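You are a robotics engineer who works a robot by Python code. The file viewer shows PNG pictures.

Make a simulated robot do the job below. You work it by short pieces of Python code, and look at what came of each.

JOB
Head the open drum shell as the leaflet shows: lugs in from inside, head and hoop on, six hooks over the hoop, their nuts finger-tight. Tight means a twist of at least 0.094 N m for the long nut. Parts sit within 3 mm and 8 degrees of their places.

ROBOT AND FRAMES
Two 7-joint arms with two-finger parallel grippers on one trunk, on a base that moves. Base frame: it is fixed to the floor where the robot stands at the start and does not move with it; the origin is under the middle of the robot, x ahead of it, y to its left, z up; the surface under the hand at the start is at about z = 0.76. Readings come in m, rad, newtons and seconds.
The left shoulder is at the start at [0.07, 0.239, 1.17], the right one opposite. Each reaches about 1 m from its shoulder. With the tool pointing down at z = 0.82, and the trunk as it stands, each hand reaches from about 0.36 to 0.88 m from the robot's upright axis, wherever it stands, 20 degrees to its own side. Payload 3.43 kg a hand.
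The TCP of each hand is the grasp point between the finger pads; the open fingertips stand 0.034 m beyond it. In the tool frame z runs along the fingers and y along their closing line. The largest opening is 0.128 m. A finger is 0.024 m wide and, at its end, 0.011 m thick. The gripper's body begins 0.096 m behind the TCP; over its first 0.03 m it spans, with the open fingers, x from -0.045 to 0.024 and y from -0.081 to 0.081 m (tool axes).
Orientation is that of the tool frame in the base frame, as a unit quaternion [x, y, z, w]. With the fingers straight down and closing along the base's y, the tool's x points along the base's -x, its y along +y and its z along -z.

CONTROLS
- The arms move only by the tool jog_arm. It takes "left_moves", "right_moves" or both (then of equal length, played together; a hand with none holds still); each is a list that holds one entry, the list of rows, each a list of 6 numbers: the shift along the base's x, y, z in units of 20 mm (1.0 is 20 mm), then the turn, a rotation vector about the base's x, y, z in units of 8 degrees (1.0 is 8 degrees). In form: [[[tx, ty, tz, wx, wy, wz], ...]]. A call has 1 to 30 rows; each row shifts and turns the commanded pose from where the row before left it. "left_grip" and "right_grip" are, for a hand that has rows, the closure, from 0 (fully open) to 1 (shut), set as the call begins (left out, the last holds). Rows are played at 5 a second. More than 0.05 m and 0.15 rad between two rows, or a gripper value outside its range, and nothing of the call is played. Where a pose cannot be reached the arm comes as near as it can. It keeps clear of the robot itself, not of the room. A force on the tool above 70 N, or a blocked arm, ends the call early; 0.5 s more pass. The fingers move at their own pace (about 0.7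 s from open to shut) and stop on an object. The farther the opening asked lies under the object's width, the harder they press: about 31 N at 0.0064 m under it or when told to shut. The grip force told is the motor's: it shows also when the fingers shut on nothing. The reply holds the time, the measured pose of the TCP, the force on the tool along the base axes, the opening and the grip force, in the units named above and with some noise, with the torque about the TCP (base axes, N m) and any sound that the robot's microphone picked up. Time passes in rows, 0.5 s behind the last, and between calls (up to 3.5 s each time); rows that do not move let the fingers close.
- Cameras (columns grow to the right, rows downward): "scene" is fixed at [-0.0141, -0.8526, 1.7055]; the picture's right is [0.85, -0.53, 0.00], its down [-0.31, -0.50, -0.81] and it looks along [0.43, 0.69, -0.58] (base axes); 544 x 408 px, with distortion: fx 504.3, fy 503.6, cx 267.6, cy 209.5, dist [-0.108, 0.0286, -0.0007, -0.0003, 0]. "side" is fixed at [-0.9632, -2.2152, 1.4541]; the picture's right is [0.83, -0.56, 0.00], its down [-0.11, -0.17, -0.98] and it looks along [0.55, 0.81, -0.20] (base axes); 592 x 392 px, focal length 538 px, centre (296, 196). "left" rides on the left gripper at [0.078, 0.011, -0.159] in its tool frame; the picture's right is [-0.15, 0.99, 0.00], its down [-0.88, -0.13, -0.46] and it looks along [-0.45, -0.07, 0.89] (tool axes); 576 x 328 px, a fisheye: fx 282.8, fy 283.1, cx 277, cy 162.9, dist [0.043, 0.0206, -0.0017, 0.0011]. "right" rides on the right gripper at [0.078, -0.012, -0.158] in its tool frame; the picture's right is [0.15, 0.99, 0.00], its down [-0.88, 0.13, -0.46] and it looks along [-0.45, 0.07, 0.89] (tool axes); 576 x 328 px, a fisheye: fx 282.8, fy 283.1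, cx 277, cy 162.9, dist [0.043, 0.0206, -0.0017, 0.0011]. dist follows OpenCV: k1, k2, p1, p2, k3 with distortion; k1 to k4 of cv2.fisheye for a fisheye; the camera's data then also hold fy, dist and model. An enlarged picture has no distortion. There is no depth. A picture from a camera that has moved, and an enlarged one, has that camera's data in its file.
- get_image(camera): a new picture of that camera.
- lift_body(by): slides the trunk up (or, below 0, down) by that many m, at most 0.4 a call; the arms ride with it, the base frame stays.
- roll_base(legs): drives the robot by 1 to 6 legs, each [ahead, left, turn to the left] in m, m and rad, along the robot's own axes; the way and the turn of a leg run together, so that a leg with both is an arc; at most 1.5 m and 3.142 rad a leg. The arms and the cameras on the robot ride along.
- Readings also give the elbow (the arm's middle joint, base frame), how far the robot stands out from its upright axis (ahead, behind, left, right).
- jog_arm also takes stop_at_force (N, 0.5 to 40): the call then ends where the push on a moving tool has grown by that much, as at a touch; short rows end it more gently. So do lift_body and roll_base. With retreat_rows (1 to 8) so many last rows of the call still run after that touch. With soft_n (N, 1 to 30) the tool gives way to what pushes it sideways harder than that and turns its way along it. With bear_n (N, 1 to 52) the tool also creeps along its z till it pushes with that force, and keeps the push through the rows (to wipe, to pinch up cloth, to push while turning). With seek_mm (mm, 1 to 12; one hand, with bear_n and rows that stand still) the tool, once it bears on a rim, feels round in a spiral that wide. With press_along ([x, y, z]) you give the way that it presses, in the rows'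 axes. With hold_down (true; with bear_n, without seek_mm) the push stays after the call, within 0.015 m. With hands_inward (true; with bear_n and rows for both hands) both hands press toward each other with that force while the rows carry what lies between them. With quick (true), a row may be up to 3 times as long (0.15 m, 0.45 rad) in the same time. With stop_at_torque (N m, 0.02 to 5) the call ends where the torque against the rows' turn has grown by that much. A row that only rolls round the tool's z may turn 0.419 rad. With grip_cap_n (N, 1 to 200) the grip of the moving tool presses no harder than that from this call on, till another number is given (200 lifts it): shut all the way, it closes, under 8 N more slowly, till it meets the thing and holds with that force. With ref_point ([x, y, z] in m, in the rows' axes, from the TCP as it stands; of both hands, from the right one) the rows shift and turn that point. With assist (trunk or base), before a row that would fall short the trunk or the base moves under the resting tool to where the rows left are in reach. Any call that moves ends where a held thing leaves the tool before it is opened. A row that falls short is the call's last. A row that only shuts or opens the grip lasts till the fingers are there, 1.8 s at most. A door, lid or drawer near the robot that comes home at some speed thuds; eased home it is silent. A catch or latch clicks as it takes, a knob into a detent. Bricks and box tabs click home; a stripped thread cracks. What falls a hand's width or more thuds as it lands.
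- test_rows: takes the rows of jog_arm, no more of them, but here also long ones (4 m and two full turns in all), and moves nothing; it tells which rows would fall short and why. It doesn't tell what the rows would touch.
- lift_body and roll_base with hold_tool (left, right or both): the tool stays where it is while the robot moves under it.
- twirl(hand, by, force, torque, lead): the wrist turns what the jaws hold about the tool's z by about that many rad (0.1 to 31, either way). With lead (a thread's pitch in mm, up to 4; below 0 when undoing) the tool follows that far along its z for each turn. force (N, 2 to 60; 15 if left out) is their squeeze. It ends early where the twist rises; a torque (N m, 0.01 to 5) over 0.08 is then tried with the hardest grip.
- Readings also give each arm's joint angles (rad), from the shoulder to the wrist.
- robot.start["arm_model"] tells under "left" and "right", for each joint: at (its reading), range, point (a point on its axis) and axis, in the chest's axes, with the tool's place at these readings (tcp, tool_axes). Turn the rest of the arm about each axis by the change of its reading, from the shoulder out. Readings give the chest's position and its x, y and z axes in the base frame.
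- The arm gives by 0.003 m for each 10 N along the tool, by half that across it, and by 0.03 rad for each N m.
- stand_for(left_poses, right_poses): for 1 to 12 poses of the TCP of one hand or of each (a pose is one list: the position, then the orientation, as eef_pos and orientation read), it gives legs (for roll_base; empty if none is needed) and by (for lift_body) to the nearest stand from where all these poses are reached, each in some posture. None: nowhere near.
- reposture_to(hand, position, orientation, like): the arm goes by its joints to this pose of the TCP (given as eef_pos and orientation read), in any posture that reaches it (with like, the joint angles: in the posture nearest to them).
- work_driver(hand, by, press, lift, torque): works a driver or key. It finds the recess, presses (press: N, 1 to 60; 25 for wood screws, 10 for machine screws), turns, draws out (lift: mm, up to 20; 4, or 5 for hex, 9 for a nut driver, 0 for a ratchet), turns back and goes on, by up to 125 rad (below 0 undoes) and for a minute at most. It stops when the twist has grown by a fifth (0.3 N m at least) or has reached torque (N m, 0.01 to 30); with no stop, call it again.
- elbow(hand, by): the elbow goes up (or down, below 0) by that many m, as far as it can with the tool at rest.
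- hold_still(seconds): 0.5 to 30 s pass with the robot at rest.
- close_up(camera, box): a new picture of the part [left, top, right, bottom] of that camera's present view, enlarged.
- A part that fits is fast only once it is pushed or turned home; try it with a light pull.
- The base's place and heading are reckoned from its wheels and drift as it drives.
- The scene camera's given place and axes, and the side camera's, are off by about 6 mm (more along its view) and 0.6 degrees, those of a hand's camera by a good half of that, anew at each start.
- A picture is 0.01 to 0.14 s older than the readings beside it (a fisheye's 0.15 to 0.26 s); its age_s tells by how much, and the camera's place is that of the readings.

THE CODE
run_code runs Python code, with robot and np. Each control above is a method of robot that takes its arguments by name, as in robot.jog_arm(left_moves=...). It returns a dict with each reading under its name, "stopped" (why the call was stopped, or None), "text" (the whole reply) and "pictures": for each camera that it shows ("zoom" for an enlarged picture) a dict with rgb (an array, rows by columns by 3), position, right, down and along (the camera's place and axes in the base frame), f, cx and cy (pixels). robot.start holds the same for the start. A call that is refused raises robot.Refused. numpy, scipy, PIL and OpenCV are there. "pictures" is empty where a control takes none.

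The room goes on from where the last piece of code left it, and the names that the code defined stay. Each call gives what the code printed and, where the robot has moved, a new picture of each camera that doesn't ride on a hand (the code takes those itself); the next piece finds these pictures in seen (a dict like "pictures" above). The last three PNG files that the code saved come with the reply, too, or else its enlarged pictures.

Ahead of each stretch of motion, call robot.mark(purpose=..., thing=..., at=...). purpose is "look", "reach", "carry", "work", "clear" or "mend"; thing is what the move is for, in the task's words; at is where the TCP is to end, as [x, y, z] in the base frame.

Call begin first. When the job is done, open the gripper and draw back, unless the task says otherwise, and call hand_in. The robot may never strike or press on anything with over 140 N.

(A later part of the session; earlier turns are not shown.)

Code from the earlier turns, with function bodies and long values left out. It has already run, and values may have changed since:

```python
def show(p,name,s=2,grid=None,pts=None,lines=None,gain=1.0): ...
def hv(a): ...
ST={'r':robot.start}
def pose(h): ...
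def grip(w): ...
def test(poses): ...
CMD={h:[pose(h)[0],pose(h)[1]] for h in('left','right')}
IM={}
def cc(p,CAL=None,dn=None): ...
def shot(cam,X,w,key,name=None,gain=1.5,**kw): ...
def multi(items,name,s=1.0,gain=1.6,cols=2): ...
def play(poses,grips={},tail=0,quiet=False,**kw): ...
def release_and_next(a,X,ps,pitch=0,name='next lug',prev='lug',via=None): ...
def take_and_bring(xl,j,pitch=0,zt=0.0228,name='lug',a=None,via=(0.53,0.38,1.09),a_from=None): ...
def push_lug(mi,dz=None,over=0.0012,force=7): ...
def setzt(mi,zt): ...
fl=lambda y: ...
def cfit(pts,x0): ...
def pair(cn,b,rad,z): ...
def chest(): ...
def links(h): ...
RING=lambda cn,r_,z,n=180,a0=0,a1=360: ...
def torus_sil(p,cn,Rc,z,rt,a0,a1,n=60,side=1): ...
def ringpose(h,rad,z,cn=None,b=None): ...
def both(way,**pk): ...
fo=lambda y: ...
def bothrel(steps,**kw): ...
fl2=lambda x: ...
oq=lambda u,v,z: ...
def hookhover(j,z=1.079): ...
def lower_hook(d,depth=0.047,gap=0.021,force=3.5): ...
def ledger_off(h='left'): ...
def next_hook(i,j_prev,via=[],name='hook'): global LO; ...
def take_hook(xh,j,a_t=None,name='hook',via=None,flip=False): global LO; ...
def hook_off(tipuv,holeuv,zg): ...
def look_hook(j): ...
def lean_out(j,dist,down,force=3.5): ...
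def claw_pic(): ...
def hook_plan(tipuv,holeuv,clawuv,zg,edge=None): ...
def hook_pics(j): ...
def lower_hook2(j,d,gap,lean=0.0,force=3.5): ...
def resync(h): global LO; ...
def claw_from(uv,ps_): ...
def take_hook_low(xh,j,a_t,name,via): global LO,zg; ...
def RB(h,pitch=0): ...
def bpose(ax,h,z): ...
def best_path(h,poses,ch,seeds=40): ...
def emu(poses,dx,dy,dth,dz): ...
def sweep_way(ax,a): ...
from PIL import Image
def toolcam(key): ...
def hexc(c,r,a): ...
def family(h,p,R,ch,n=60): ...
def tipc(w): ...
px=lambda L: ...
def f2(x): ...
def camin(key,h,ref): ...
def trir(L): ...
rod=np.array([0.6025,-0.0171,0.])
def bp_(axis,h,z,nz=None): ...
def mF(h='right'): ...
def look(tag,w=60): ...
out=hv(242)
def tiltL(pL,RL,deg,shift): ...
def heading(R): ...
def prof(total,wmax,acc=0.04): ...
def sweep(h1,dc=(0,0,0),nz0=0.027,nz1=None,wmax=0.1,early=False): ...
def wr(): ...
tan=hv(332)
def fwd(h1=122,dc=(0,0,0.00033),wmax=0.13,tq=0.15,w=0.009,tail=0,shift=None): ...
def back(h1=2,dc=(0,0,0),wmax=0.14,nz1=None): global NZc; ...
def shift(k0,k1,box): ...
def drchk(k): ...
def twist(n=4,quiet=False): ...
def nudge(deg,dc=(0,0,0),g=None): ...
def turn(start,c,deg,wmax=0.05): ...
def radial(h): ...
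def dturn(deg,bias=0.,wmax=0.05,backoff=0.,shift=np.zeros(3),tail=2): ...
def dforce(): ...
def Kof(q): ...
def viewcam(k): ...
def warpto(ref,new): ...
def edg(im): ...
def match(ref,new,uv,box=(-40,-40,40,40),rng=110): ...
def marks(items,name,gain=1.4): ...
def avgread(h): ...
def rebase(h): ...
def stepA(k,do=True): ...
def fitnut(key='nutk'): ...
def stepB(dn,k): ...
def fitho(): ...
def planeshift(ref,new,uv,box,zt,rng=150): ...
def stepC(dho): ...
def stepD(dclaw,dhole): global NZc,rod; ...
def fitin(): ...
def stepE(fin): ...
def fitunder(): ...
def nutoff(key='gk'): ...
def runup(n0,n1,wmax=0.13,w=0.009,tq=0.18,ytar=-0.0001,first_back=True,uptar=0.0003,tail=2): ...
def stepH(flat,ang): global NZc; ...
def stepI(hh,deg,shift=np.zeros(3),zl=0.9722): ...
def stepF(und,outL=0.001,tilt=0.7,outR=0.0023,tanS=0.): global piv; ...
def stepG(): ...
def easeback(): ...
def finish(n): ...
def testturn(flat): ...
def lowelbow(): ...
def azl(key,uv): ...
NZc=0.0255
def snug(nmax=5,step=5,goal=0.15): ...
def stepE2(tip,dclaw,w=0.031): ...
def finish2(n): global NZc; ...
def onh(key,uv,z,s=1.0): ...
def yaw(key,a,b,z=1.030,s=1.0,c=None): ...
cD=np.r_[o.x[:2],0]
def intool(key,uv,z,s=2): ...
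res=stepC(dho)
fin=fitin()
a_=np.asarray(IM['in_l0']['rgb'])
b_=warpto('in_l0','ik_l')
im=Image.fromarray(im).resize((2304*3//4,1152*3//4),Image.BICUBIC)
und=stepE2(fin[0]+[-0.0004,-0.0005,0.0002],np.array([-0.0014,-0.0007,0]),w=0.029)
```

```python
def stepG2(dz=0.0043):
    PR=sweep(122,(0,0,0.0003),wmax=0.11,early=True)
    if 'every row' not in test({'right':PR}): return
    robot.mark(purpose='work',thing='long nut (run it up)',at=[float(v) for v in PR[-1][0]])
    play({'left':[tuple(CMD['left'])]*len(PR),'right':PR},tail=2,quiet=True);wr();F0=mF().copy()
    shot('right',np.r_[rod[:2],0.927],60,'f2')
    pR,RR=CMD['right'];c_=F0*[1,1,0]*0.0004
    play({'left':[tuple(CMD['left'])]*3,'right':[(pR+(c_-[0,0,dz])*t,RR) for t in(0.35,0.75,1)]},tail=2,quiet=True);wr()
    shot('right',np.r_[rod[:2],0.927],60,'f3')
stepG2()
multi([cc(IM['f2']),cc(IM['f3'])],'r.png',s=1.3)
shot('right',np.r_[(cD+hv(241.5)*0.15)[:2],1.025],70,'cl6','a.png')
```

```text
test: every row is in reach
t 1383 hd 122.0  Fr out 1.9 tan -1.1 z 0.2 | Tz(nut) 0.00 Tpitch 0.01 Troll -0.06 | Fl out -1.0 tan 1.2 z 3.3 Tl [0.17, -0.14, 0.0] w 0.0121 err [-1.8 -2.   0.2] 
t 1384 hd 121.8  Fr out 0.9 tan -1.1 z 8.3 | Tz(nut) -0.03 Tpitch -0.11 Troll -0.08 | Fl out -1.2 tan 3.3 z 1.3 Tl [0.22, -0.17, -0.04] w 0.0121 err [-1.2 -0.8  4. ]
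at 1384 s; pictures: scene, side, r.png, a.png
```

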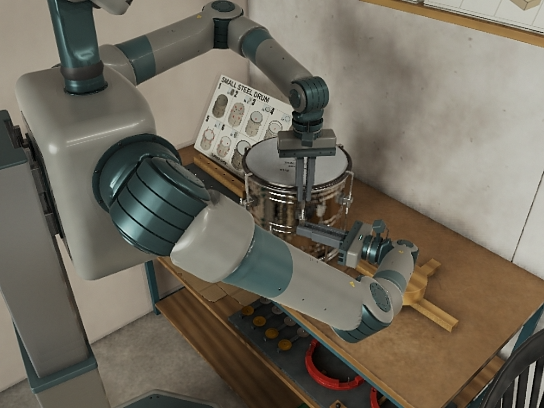

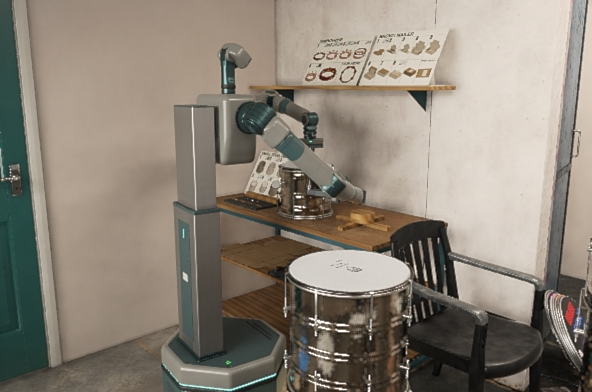

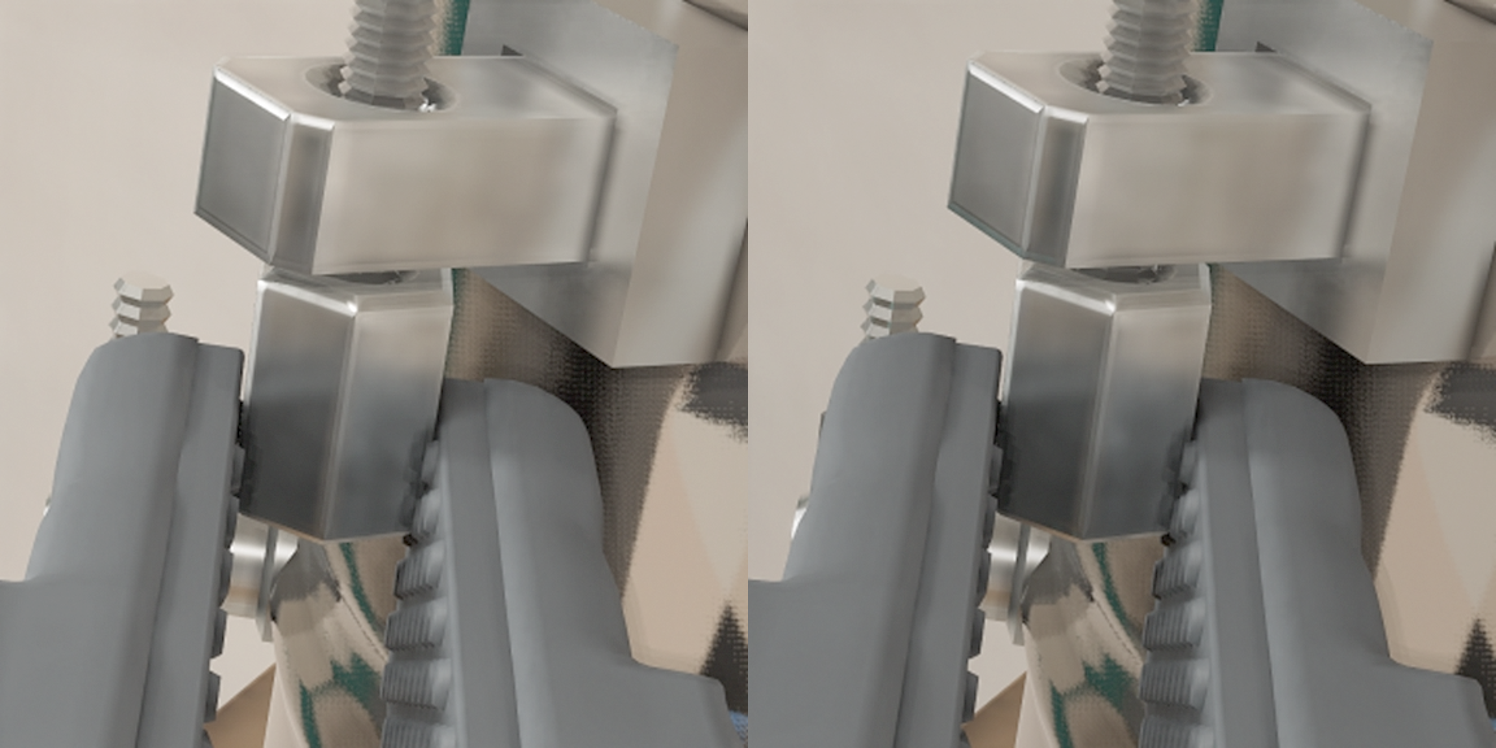

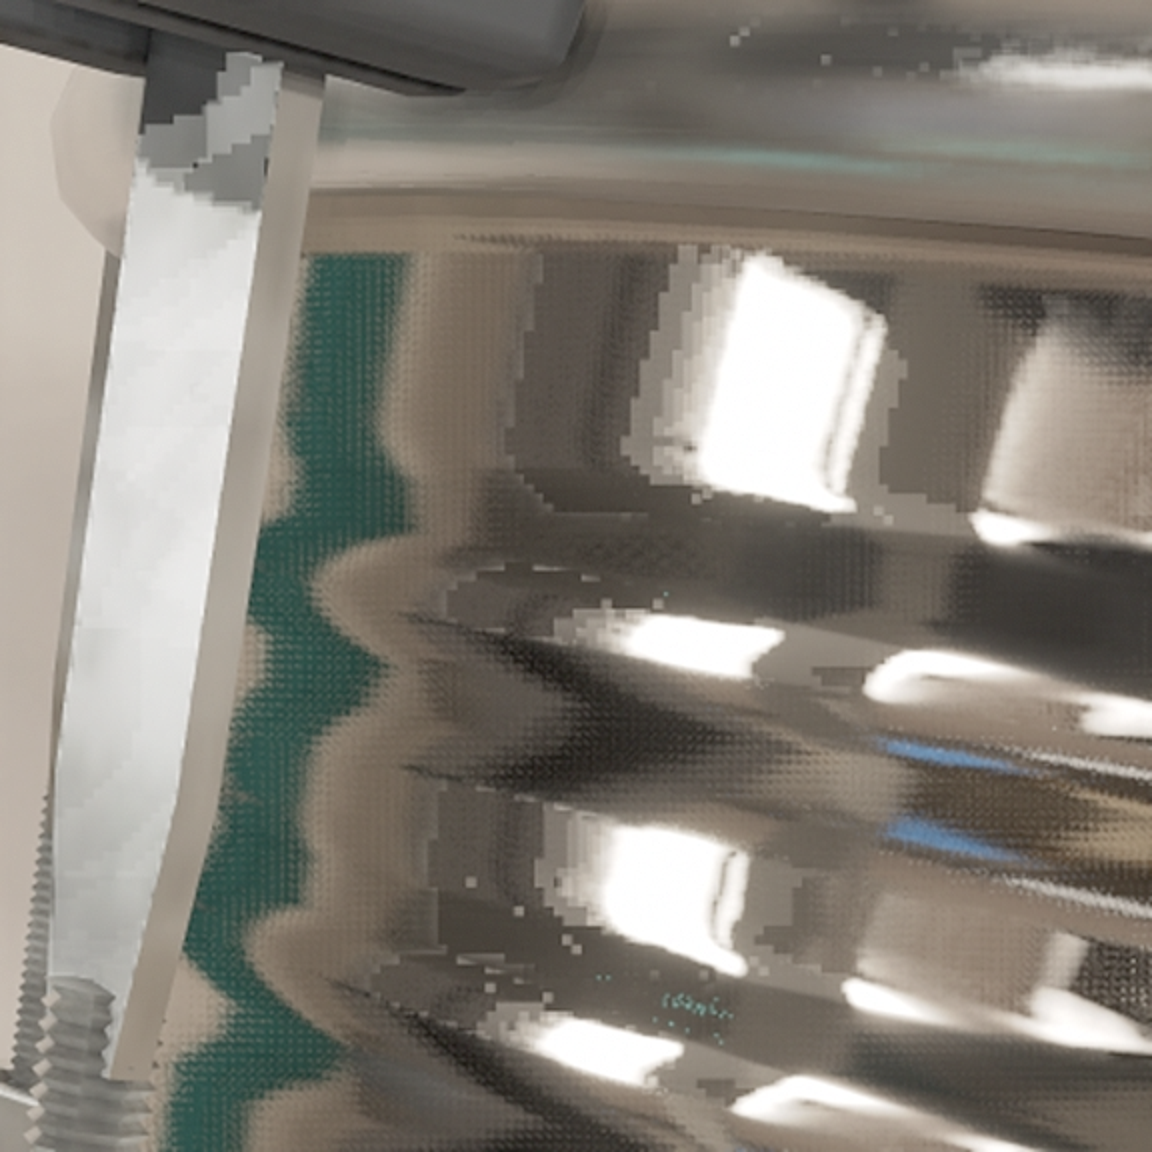

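```python
pR,RR=CMD['right'];F=mF();dz=np.clip(F[2]*0.00035,0.001,0.003);c_=F*[1,1,0]*0.0003+[0,0,dz]
robot.mark(purpose='work',thing='long nut (run it up)',at=[float(v) for v in pR])
pL,RL=CMD['left'];piv=pL+hv(62)*0.018+[0,0,-0.018]
play({'right':[(pR+c_*0.6,RR),(pR+c_,RR),(pR+c_,RR)],'left':[tiltL(pL,RL,0.6*t,(-out*0.0016+tan*0.0005)*t) for t in(0.2,0.6,1)]},quiet=True)
back(nz1=0.0285,wmax=0.13);wr();print(ST['r']['right_joint angles'],ST['r']['right_elbow'])
shot('left',np.r_[rod[:2],0.99],120,'pl6c','l.png')
```

```text
t 1389 hd 1.7  Fr out -1.2 tan -1.0 z -1.6 | Tz(nut) -0.04 Tpitch 0.00 Troll -0.02 | Fl out -0.4 tan -1.0 z 1.5 Tl [0.02, -0.02, 0.0] w 0.0203 err [-1.2 -0.3 -0.1] 
[-0.204, -0.056, -0.773, 1.843, -1.573, -0.714, -1.82] [0.0885, -0.2539, 0.8919]
at 1389 s; pictures: scene, side, l.png
```

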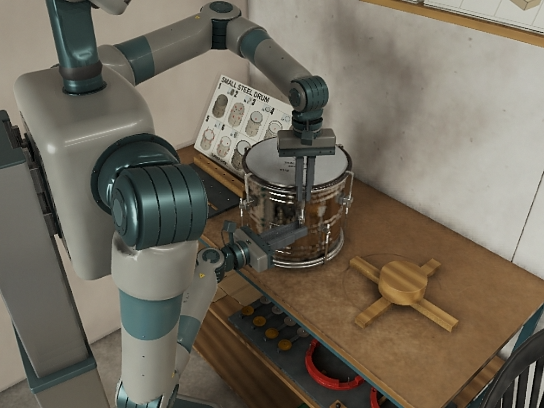

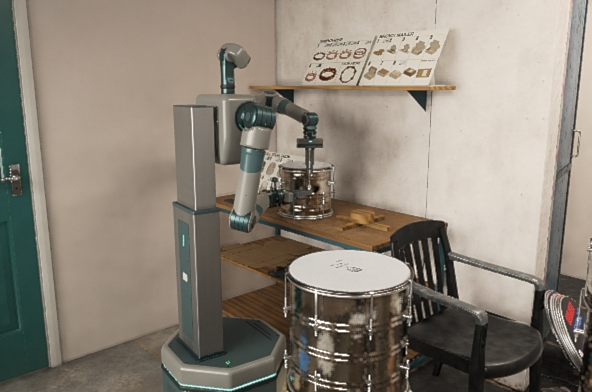

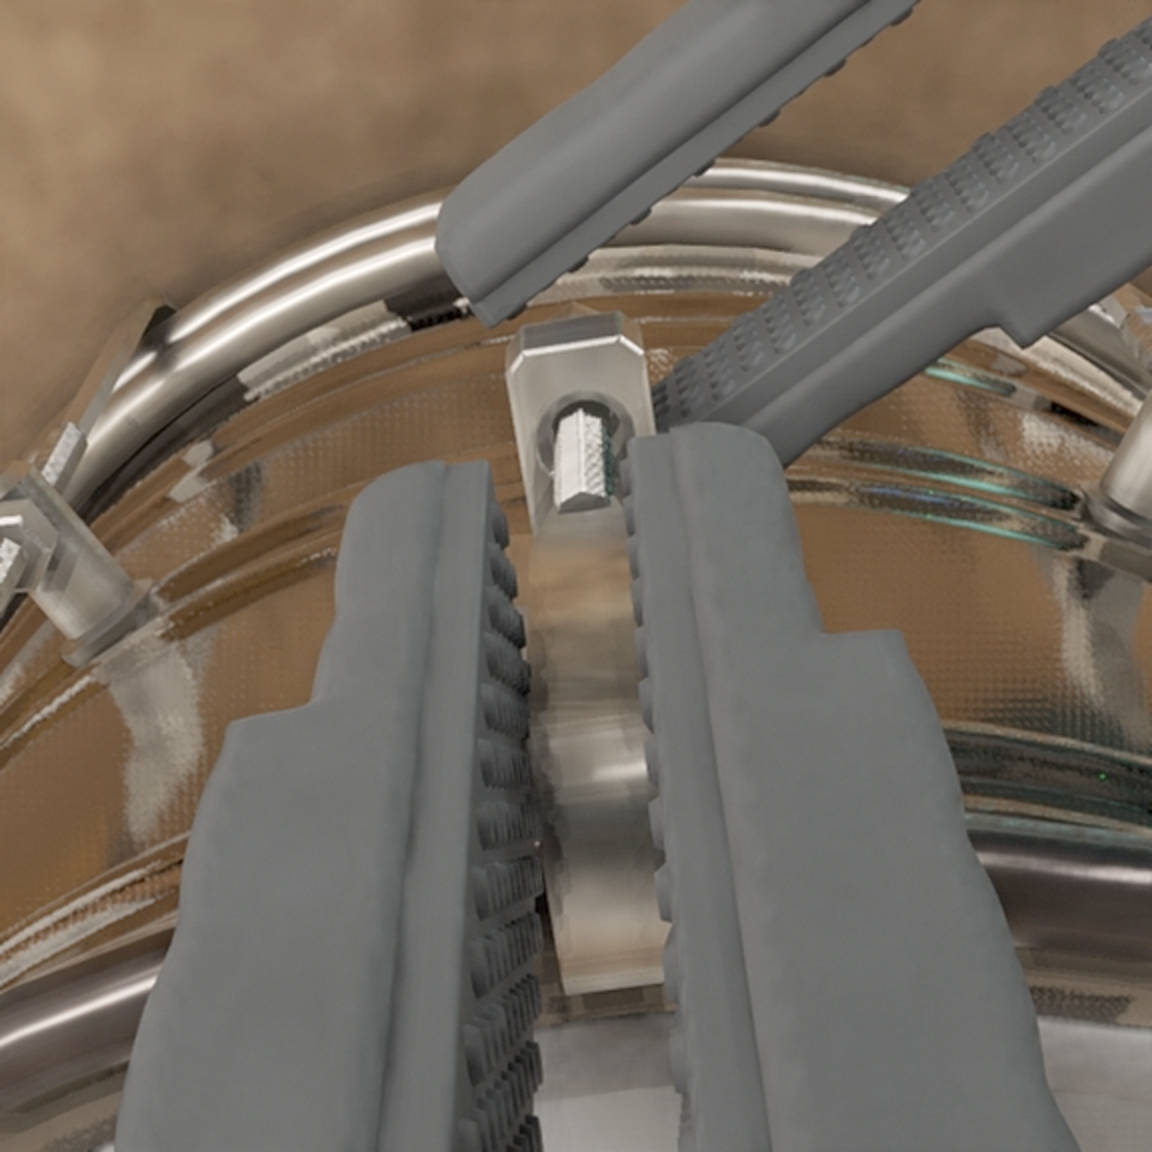

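```python
okk=runup(2,8,wmax=0.14,first_back=False);print(okk)
show(cc(IM['gk']),'r.png',s=1,gain=1.4)
```

```text
#2 y 0.2 up 0.9 s 0.82 J1 -0.20 t 1395 hd 121.9  Fr out 1.7 tan 0.4 z 0.6 | Tz(nut) 0.02 Tpitch -0.06 Troll -0.10 | Fl out -1.0 tan -0.2 z 1.0 Tl [0.23, -0.07, 0.01] w 0.0121 err [-0.2 -0.4 -1. ] 
#3 y 1.0 up 0.4 s 0.82 J1 -0.23 t 1406 hd 121.8  Fr out 1.5 tan -0.5 z 1.7 | Tz(nut) 0.02 Tpitch -0.06 Troll -0.05 | Fl out -0.6 tan -0.4 z 0.4 Tl [0.16, -0.1, 0.0] w 0.0128 err [ 1.  -1.9 -0.1] 
#4 y 0.8 up 1.5 s 0.74 J1 -0.26 t 1417 hd 121.8  Fr out 0.0 tan -1.0 z -0.3 | Tz(nut) -0.02 Tpitch 0.08 Troll 0.00 | Fl out -0.4 tan -0.5 z 3.4 Tl [0.07, -0.12, -0.01] w 0.0126 err [-1.5 -2.2 -1.1] 
#5 y 1.0 up 0.2 s 0.77 J1 -0.19 t 1427 hd 121.9  Fr out -0.3 tan -1.0 z 1.2 | Tz(nut) -0.01 Tpitch -0.05 Troll 0.05 | Fl out -0.2 tan -0.2 z 0.3 Tl [0.13, -0.09, 0.01] w 0.0128 err [-1.2 -0.7 -0.9] 
#6 y 0.6 up 0.8 s 0.72 J1 -0.21 t 1437 hd 121.7  Fr out -2.1 tan -1.4 z 1.6 | Tz(nut) -0.06 Tpitch -0.10 Troll 0.06 | Fl out 0.0 tan -0.1 z 0.3 Tl [0.04, -0.1, -0.01] w 0.0125 err [-0.4 -0.3 -1.8] 
#7 y 0.2 up 1.1 s 0.71 J1 -0.21 t 1447 hd 121.8  Fr out -0.9 tan -0.6 z 1.1 | Tz(nut) 0.02 Tpitch -0.01 Troll 0.05 | Fl out -0.6 tan -0.2 z 0.1 Tl [0.07, -0.11, 0.0] w 0.0123 err [ 0.4  0.5 -2.5] 
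#8 y 0.2 up 1.2 s 0.70 J1 -0.25 t 1457 hd 121.7  Fr out -0.7 tan -2.2 z 0.0 | Tz(nut) -0.05 Tpitch 0.06 Troll 0.02 | Fl out -1.1 tan 0.0 z 1.9 Tl [0.01, -0.1, 0.03] w 0.0127 err [ 1.1 -0.8 -0.2] 
True
at 1457 s; pictures: scene, side, r.png
```

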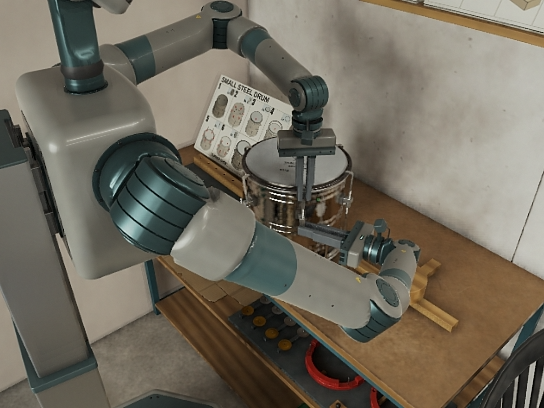

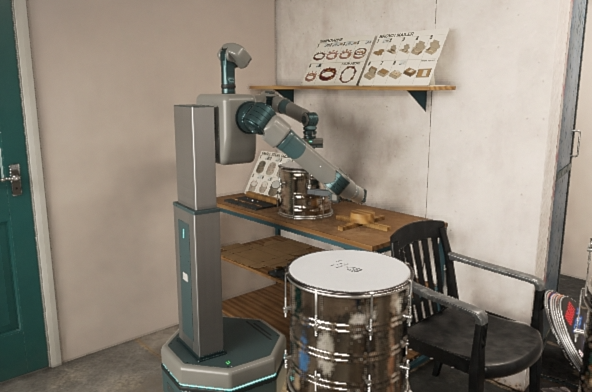

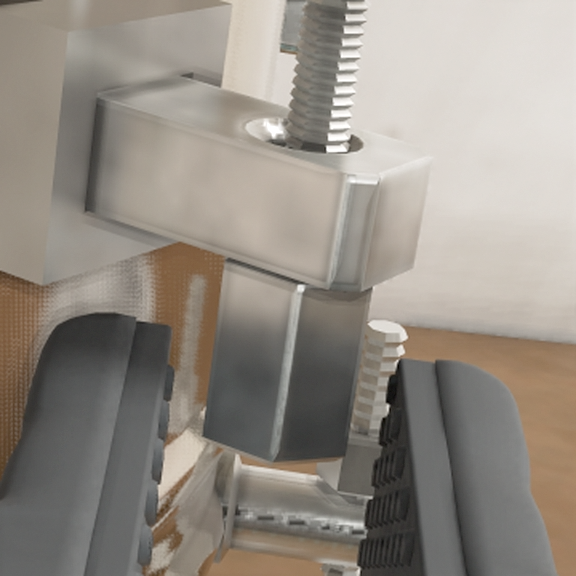

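```python
okk=runup(9,14,wmax=0.14,tq=0.17);print(okk)
show(cc(IM['gk']),'r.png',s=1,gain=1.4)
shot('left',np.r_[rod[:2],0.99],120,'pl6d','l.png')
```

```text
#9 y -0.1 up 0.1 s 0.68 J1 -0.18 t 1467 hd 122.0  Fr out -3.1 tan -0.8 z 1.5 | Tz(nut) -0.03 Tpitch -0.00 Troll 0.08 | Fl out 0.7 tan -0.4 z 0.0 Tl [0.02, -0.03, 0.01] w 0.0125 err [ 1.3 -0.7 -2.3] 
#10 y 0.5 up 0.1 s 0.69 J1 -0.18 t 1478 hd 121.7  Fr out -0.2 tan -0.3 z 1.5 | Tz(nut) 0.00 Tpitch -0.06 Troll 0.06 | Fl out -0.7 tan -0.8 z 0.0 Tl [0.11, -0.02, -0.03] w 0.0124 err [ 0.5 -0.9 -1.5] 
#11 y 0.3 up 1.2 s 0.74 J1 -0.20 t 1488 hd 121.6  Fr out -0.4 tan -2.2 z 0.3 | Tz(nut) -0.01 Tpitch -0.02 Troll 0.03 | Fl out -0.6 tan -0.5 z -0.0 Tl [0.08, -0.12, 0.01] w 0.0123 err [ 1.1 -0.9 -3.6] 
#12 y -0.0 up 1.3 s 0.73 J1 -0.21 t 1498 hd 121.5  Fr out -0.9 tan 0.3 z -0.4 | Tz(nut) -0.06 Tpitch 0.07 Troll 0.03 | Fl out 0.5 tan -0.8 z -0.3 Tl [0.13, -0.07, 0.02] w 0.0125 err [ 0.7 -1.8 -4.6] 
#13 y 0.0 up 0.0 s 0.73 J1 -0.25 t 1509 hd 121.6  Fr out -2.4 tan -0.6 z 1.2 | Tz(nut) -0.07 Tpitch -0.09 Troll 0.07 | Fl out 0.5 tan -0.4 z -0.4 Tl [0.15, -0.07, 0.0] w 0.0125 err [ 1.2 -1.1 -4.6] 
#14 y 0.0 up 1.1 s 0.74 J1 -0.27 t 1518 hd 121.5  Fr out -0.9 tan -1.5 z 0.2 | Tz(nut) -0.07 Tpitch 0.05 Troll 0.05 | Fl out 1.4 tan -0.9 z 0.1 Tl [0.13, -0.12, 0.05] w 0.0127 err [ 0.2 -0.9 -4.4] 
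True
at 1519 s; pictures: scene, side, r.png, l.png
```

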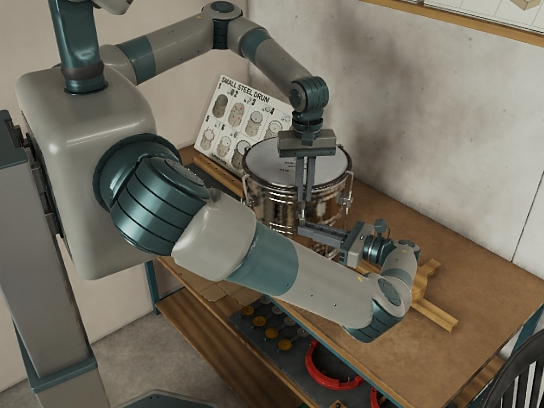

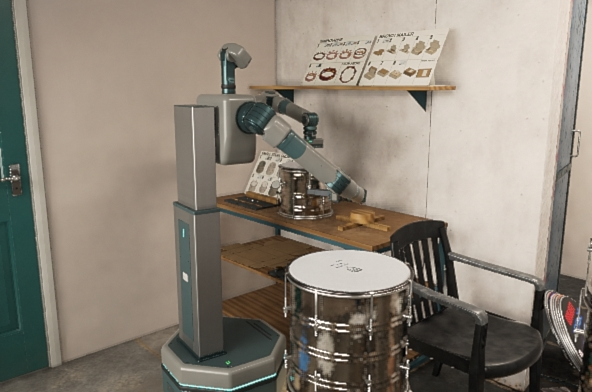

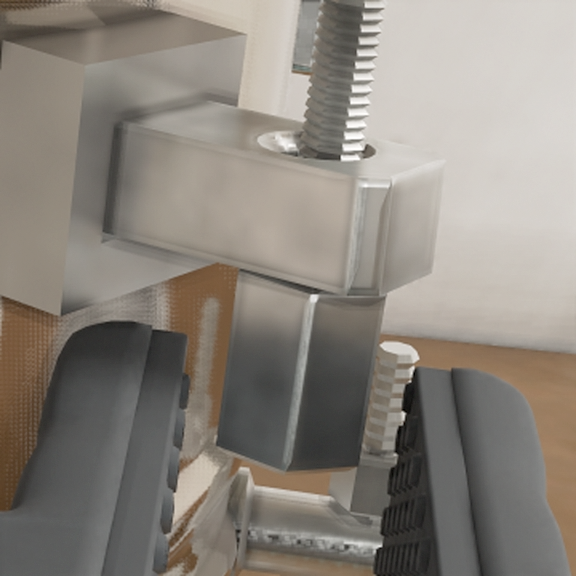

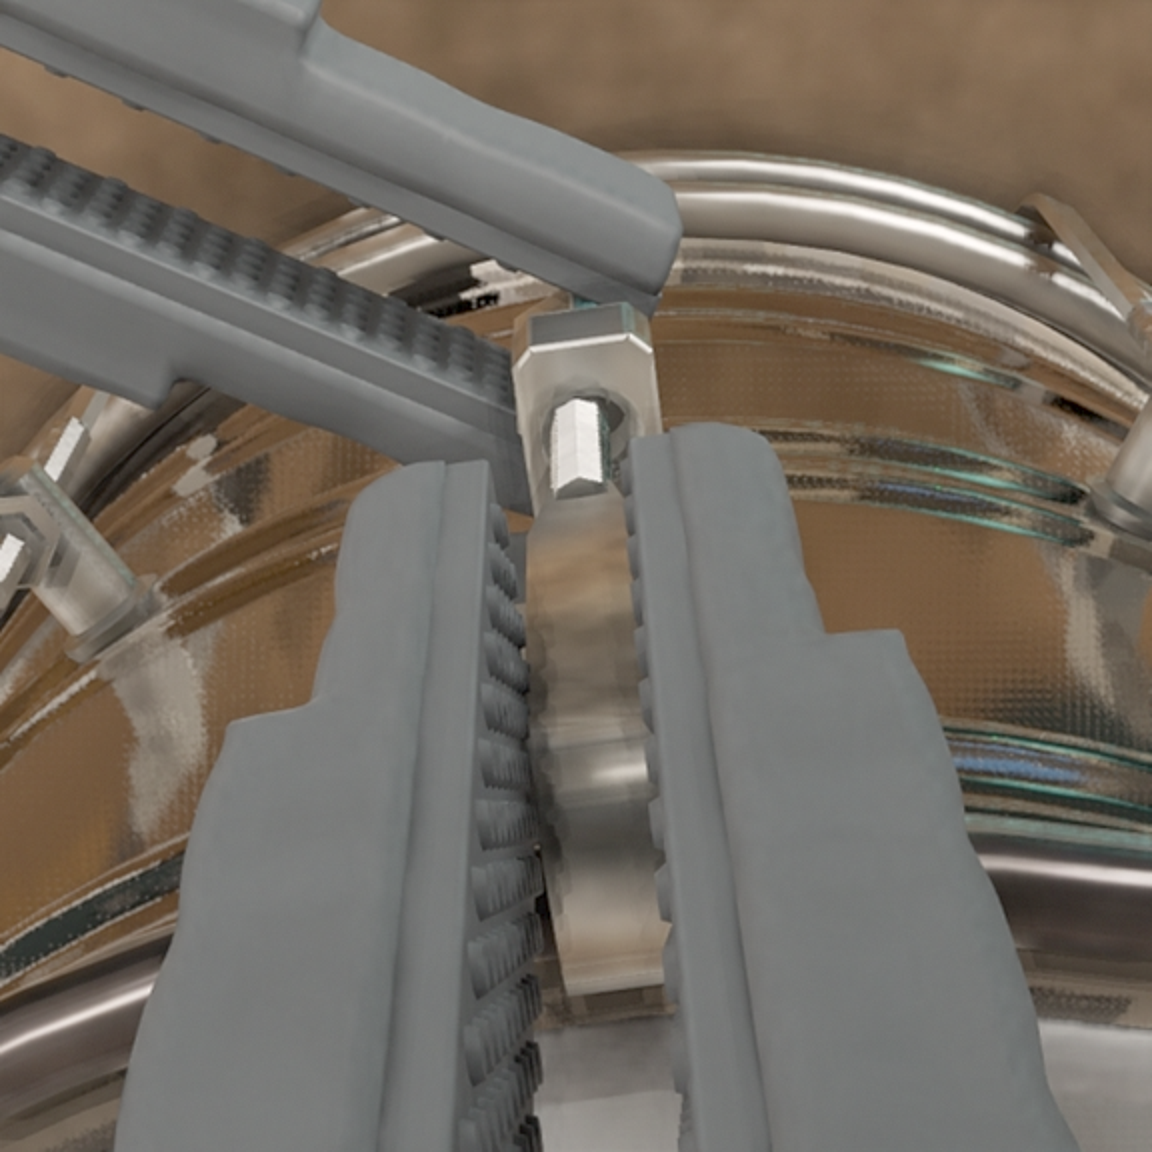

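```python
finish2(6)
```

```text
#15 y 0.0 up 0.3 s 0.68 J1 -0.20 t 1529 hd 120.9  Fr out -0.9 tan 0.7 z 1.1 | Tz(nut) -0.10 Tpitch -0.03 Troll 0.04 | Fl out 1.5 tan -0.3 z 0.4 Tl [0.04, -0.02, 0.06] w 0.0125 err [0. 0. 0.] stopped in row 22 (right hand): the torque grew by the amount asked; the commanded pose is now the measured one
stop in 15
at 1529 s; pictures: scene, side, 1821_zoom.png
```

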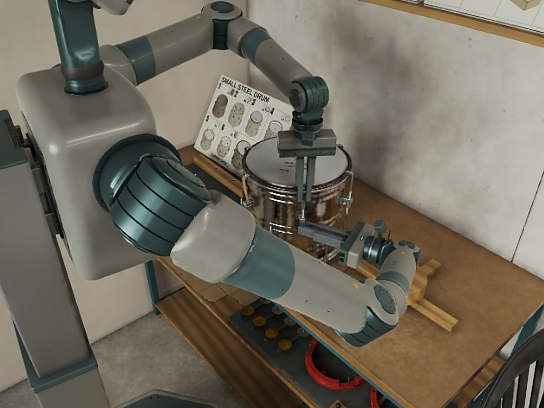

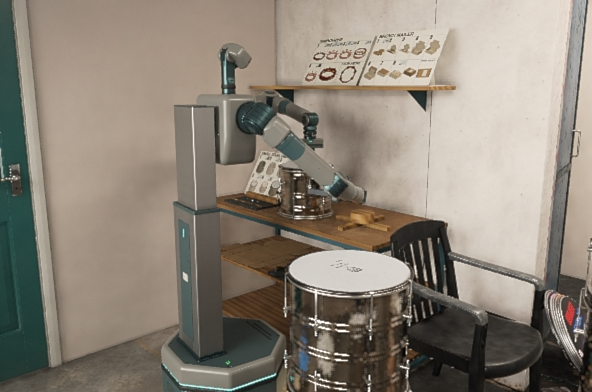

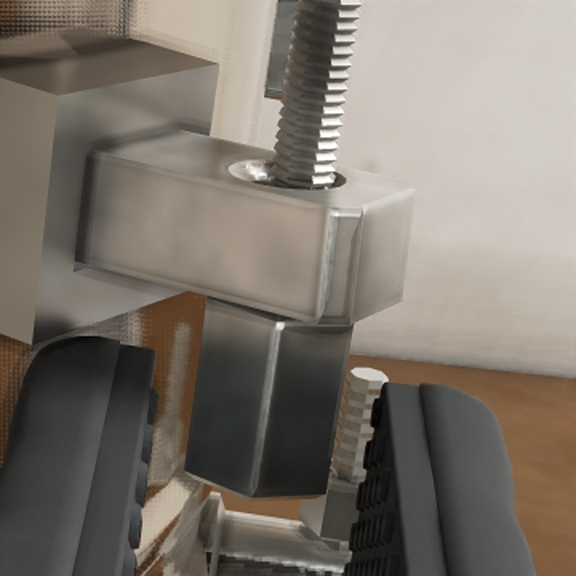

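```python
shot('right',np.r_[rod[:2],0.927],60,'g7')
F=mF();ft=F@tan;fo=F@out+0.8
dc=np.clip(ft*0.0003,-0.0008,0.0008)*tan*(abs(ft)>0.7)+np.clip(fo*0.0002,-0.0005,0.0005)*out*(abs(fo)>0.8)
PR=[tuple(CMD['right'])]+sweep(1,dc,nz0=NZc,nz1=0.027,wmax=0.14,early=True);NZc=0.027
play({'right':PR},{'right':grip(0.0193)},quiet=True);wr()
y,up,s=nutoff();print('y %.1f up %.1f s %.2f'%(y*1e3,up*1e3,s))
show(cc(IM['g7']),'a.png',gain=1.4);show(cc(IM['gk']),'r.png',gain=1.4)
```

```text
t 1534 hd 1.1  Fr out 0.3 tan 0.9 z -0.1 | Tz(nut) 0.01 Tpitch 0.02 Troll 0.04 | Fl out 1.6 tan 0.6 z 0.1 Tl [0.13, -0.03, 0.01] w 0.0192 err [0.2 1.3 0.9] 
y -0.9 up -0.6 s 0.68
at 1534 s; pictures: scene, side, a.png, r.png
```

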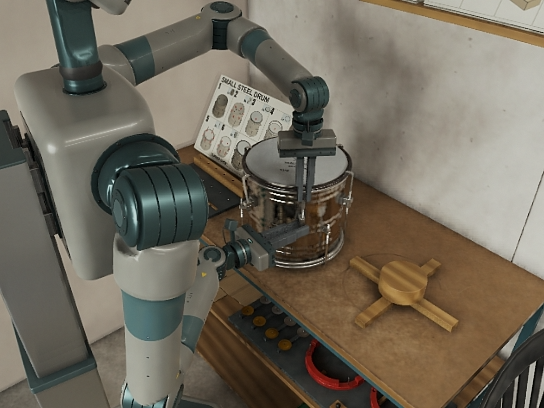

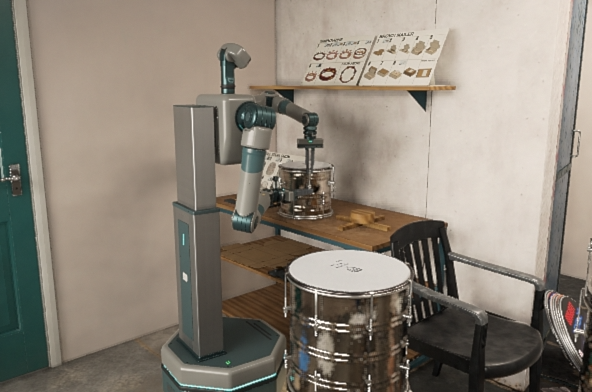

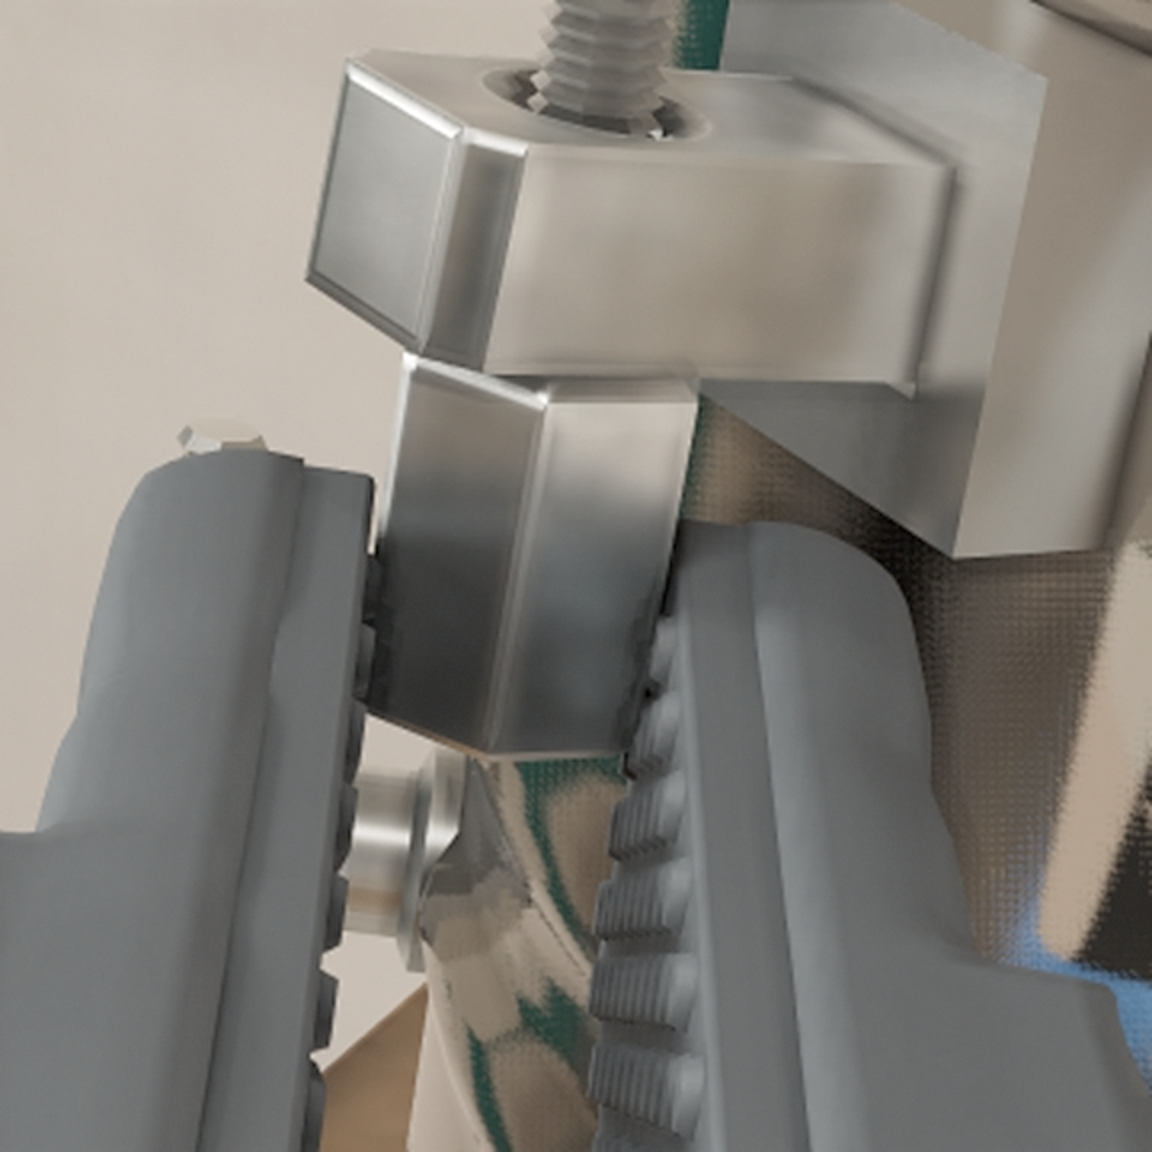

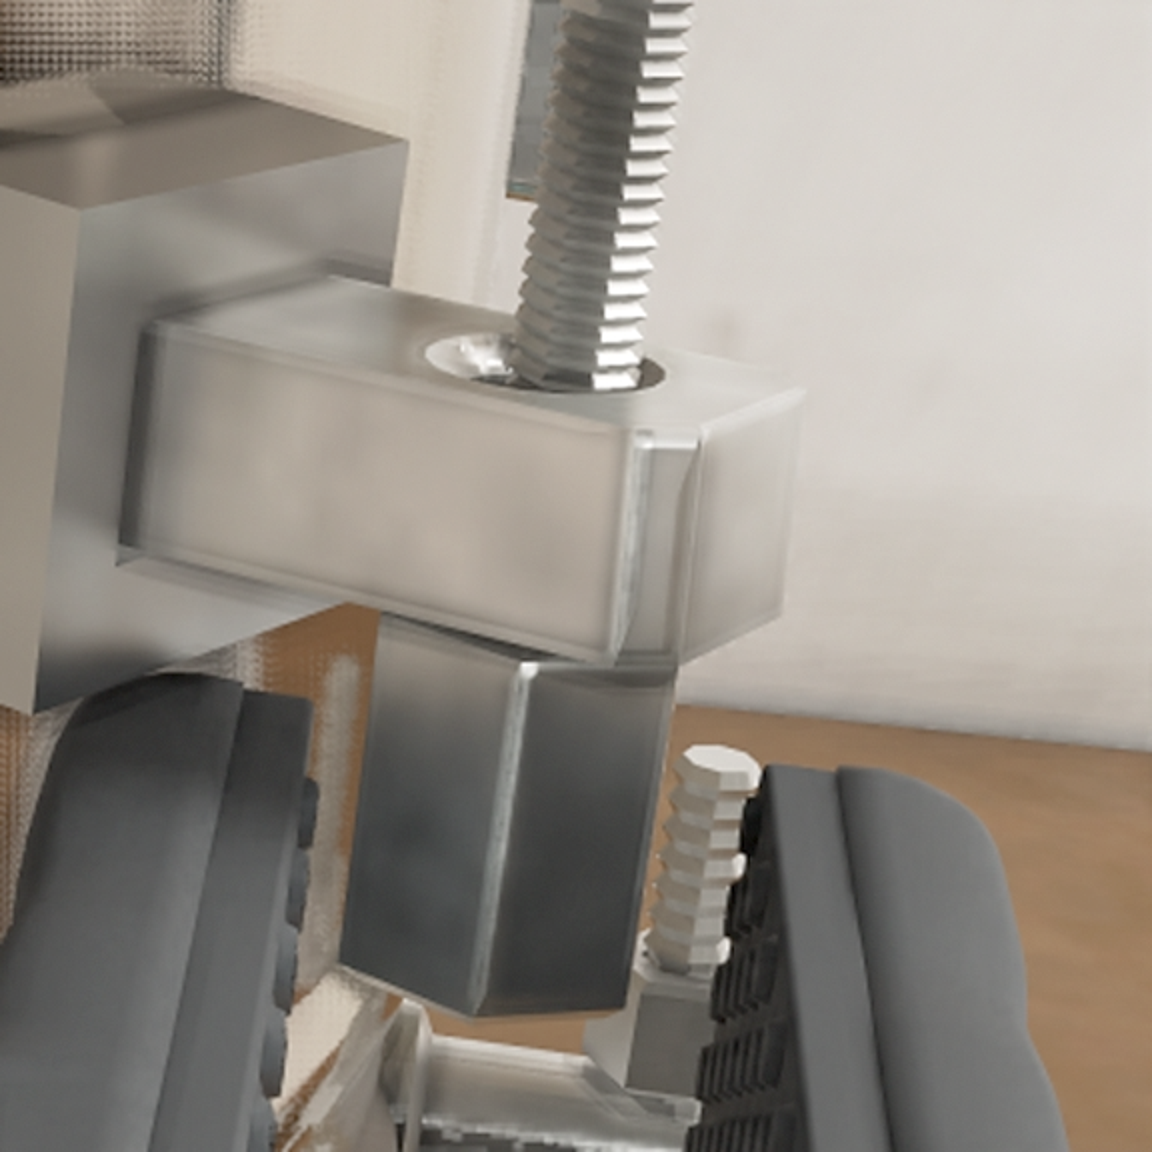

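```python
(p1,d1),(p2,d2)=[azl(k,uv)[1] for k,uv in(('gk',(529,640)),('g7',(552,378)))]
t=np.linalg.solve(np.c_[d1[:2],-d2[:2]],(p2-p1)[:2]);X6=p1+t[0]*d1;q=IM['gk']['R'].T@(X6-IM['gk']['tcp']);print(X6,q)
if 0.0245<q[2]<0.0288:
    sh=CMD['right'][1]@np.array([0,-0.0004,0])
    play({'right':[(CMD['right'][0]+sh,CMD['right'][1])]},{'right':1.0},quiet=True)
    p,R=CMD['right'];c=p+R[:,2]*NZc
    hs=list(1+np.cumsum([1.5,3,4.5,6,7,7,7,6,5,4]+[3]*16))
    PR=[(c+[0,0,0.0002*(h-2)/100]-hv(h)*NZc,RB(h)) for h in hs]
    r=play({'right':PR},quiet=True,stop_at_torque=0.19);wr()
    shot('right',np.r_[rod[:2],0.927],60,'g2','r.png')
```

```text
[ 0.6011 -0.0164  0.9342] [ 0.0181 -0.0012  0.0277]
t 1541 hd 100.2  Fr out 1.0 tan -0.5 z -0.9 | Tz(nut) -0.10 Tpitch 0.01 Troll 0.00 | Fl out -0.8 tan -0.6 z 0.3 Tl [0.1, -0.06, 0.08] w 0.0138 err [ 0.  -0.4  0.5]
at 1541 s; pictures: scene, side, r.png
```

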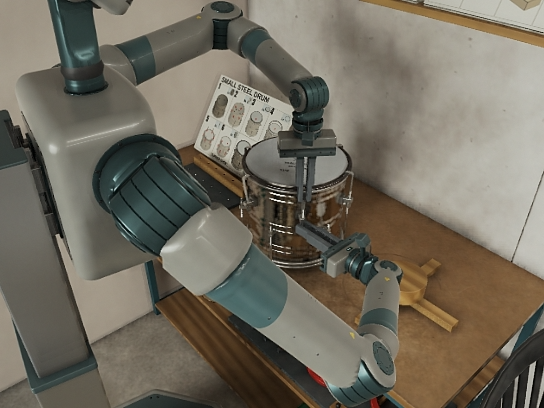

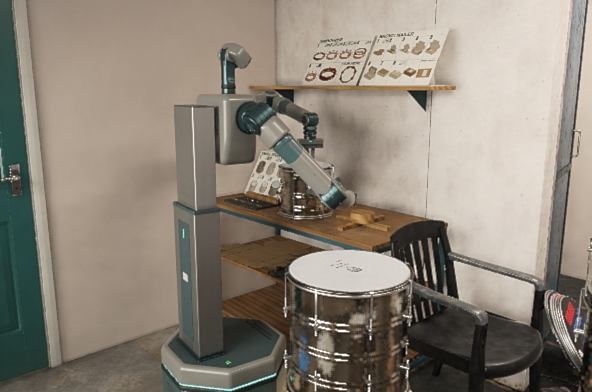

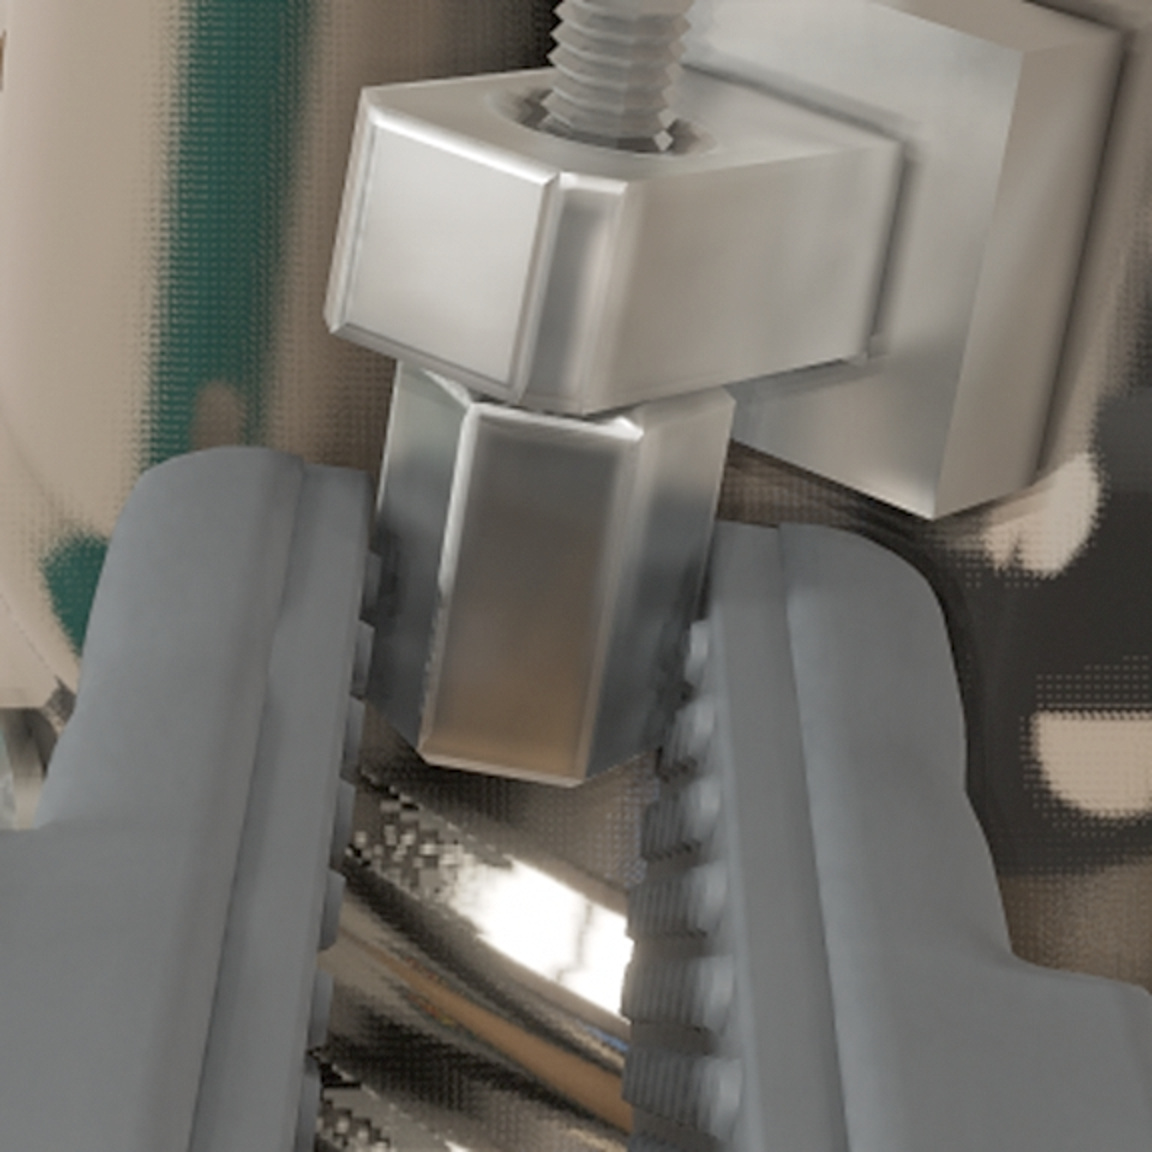

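```python
robot.mark(purpose='work',thing='long nut 6 (check its twist)',at=[0.592,-0.04,0.917])
p,R=CMD['right']
PR=[(p,R),(p,R)]+sweep(69,(0,0,0.0005),nz0=0.0277,nz1=0.0255,wmax=0.08)
r=play({'right':PR},{'right':grip(0.0195)},quiet=True);NZc=0.0255;wr()
shot('right',pose('right')[0]+pose('right')[1]@np.array([0.012,0,0.0265]),60,'g6','r.png')
print(IM['g6']['R'].T@(X6-IM['g6']['tcp']))
```

```text
t 1544 hd 69.1  Fr out 0.5 tan -0.2 z 0.0 | Tz(nut) 0.01 Tpitch 0.02 Troll -0.02 | Fl out -1.2 tan 0.5 z 0.3 Tl [0.1, -0.09, 0.01] w 0.0196 err [ 0.5 -1.2  1.3] 
[ 0.0161 -0.0029  0.0273]
at 1544 s; pictures: scene, side, r.png
```

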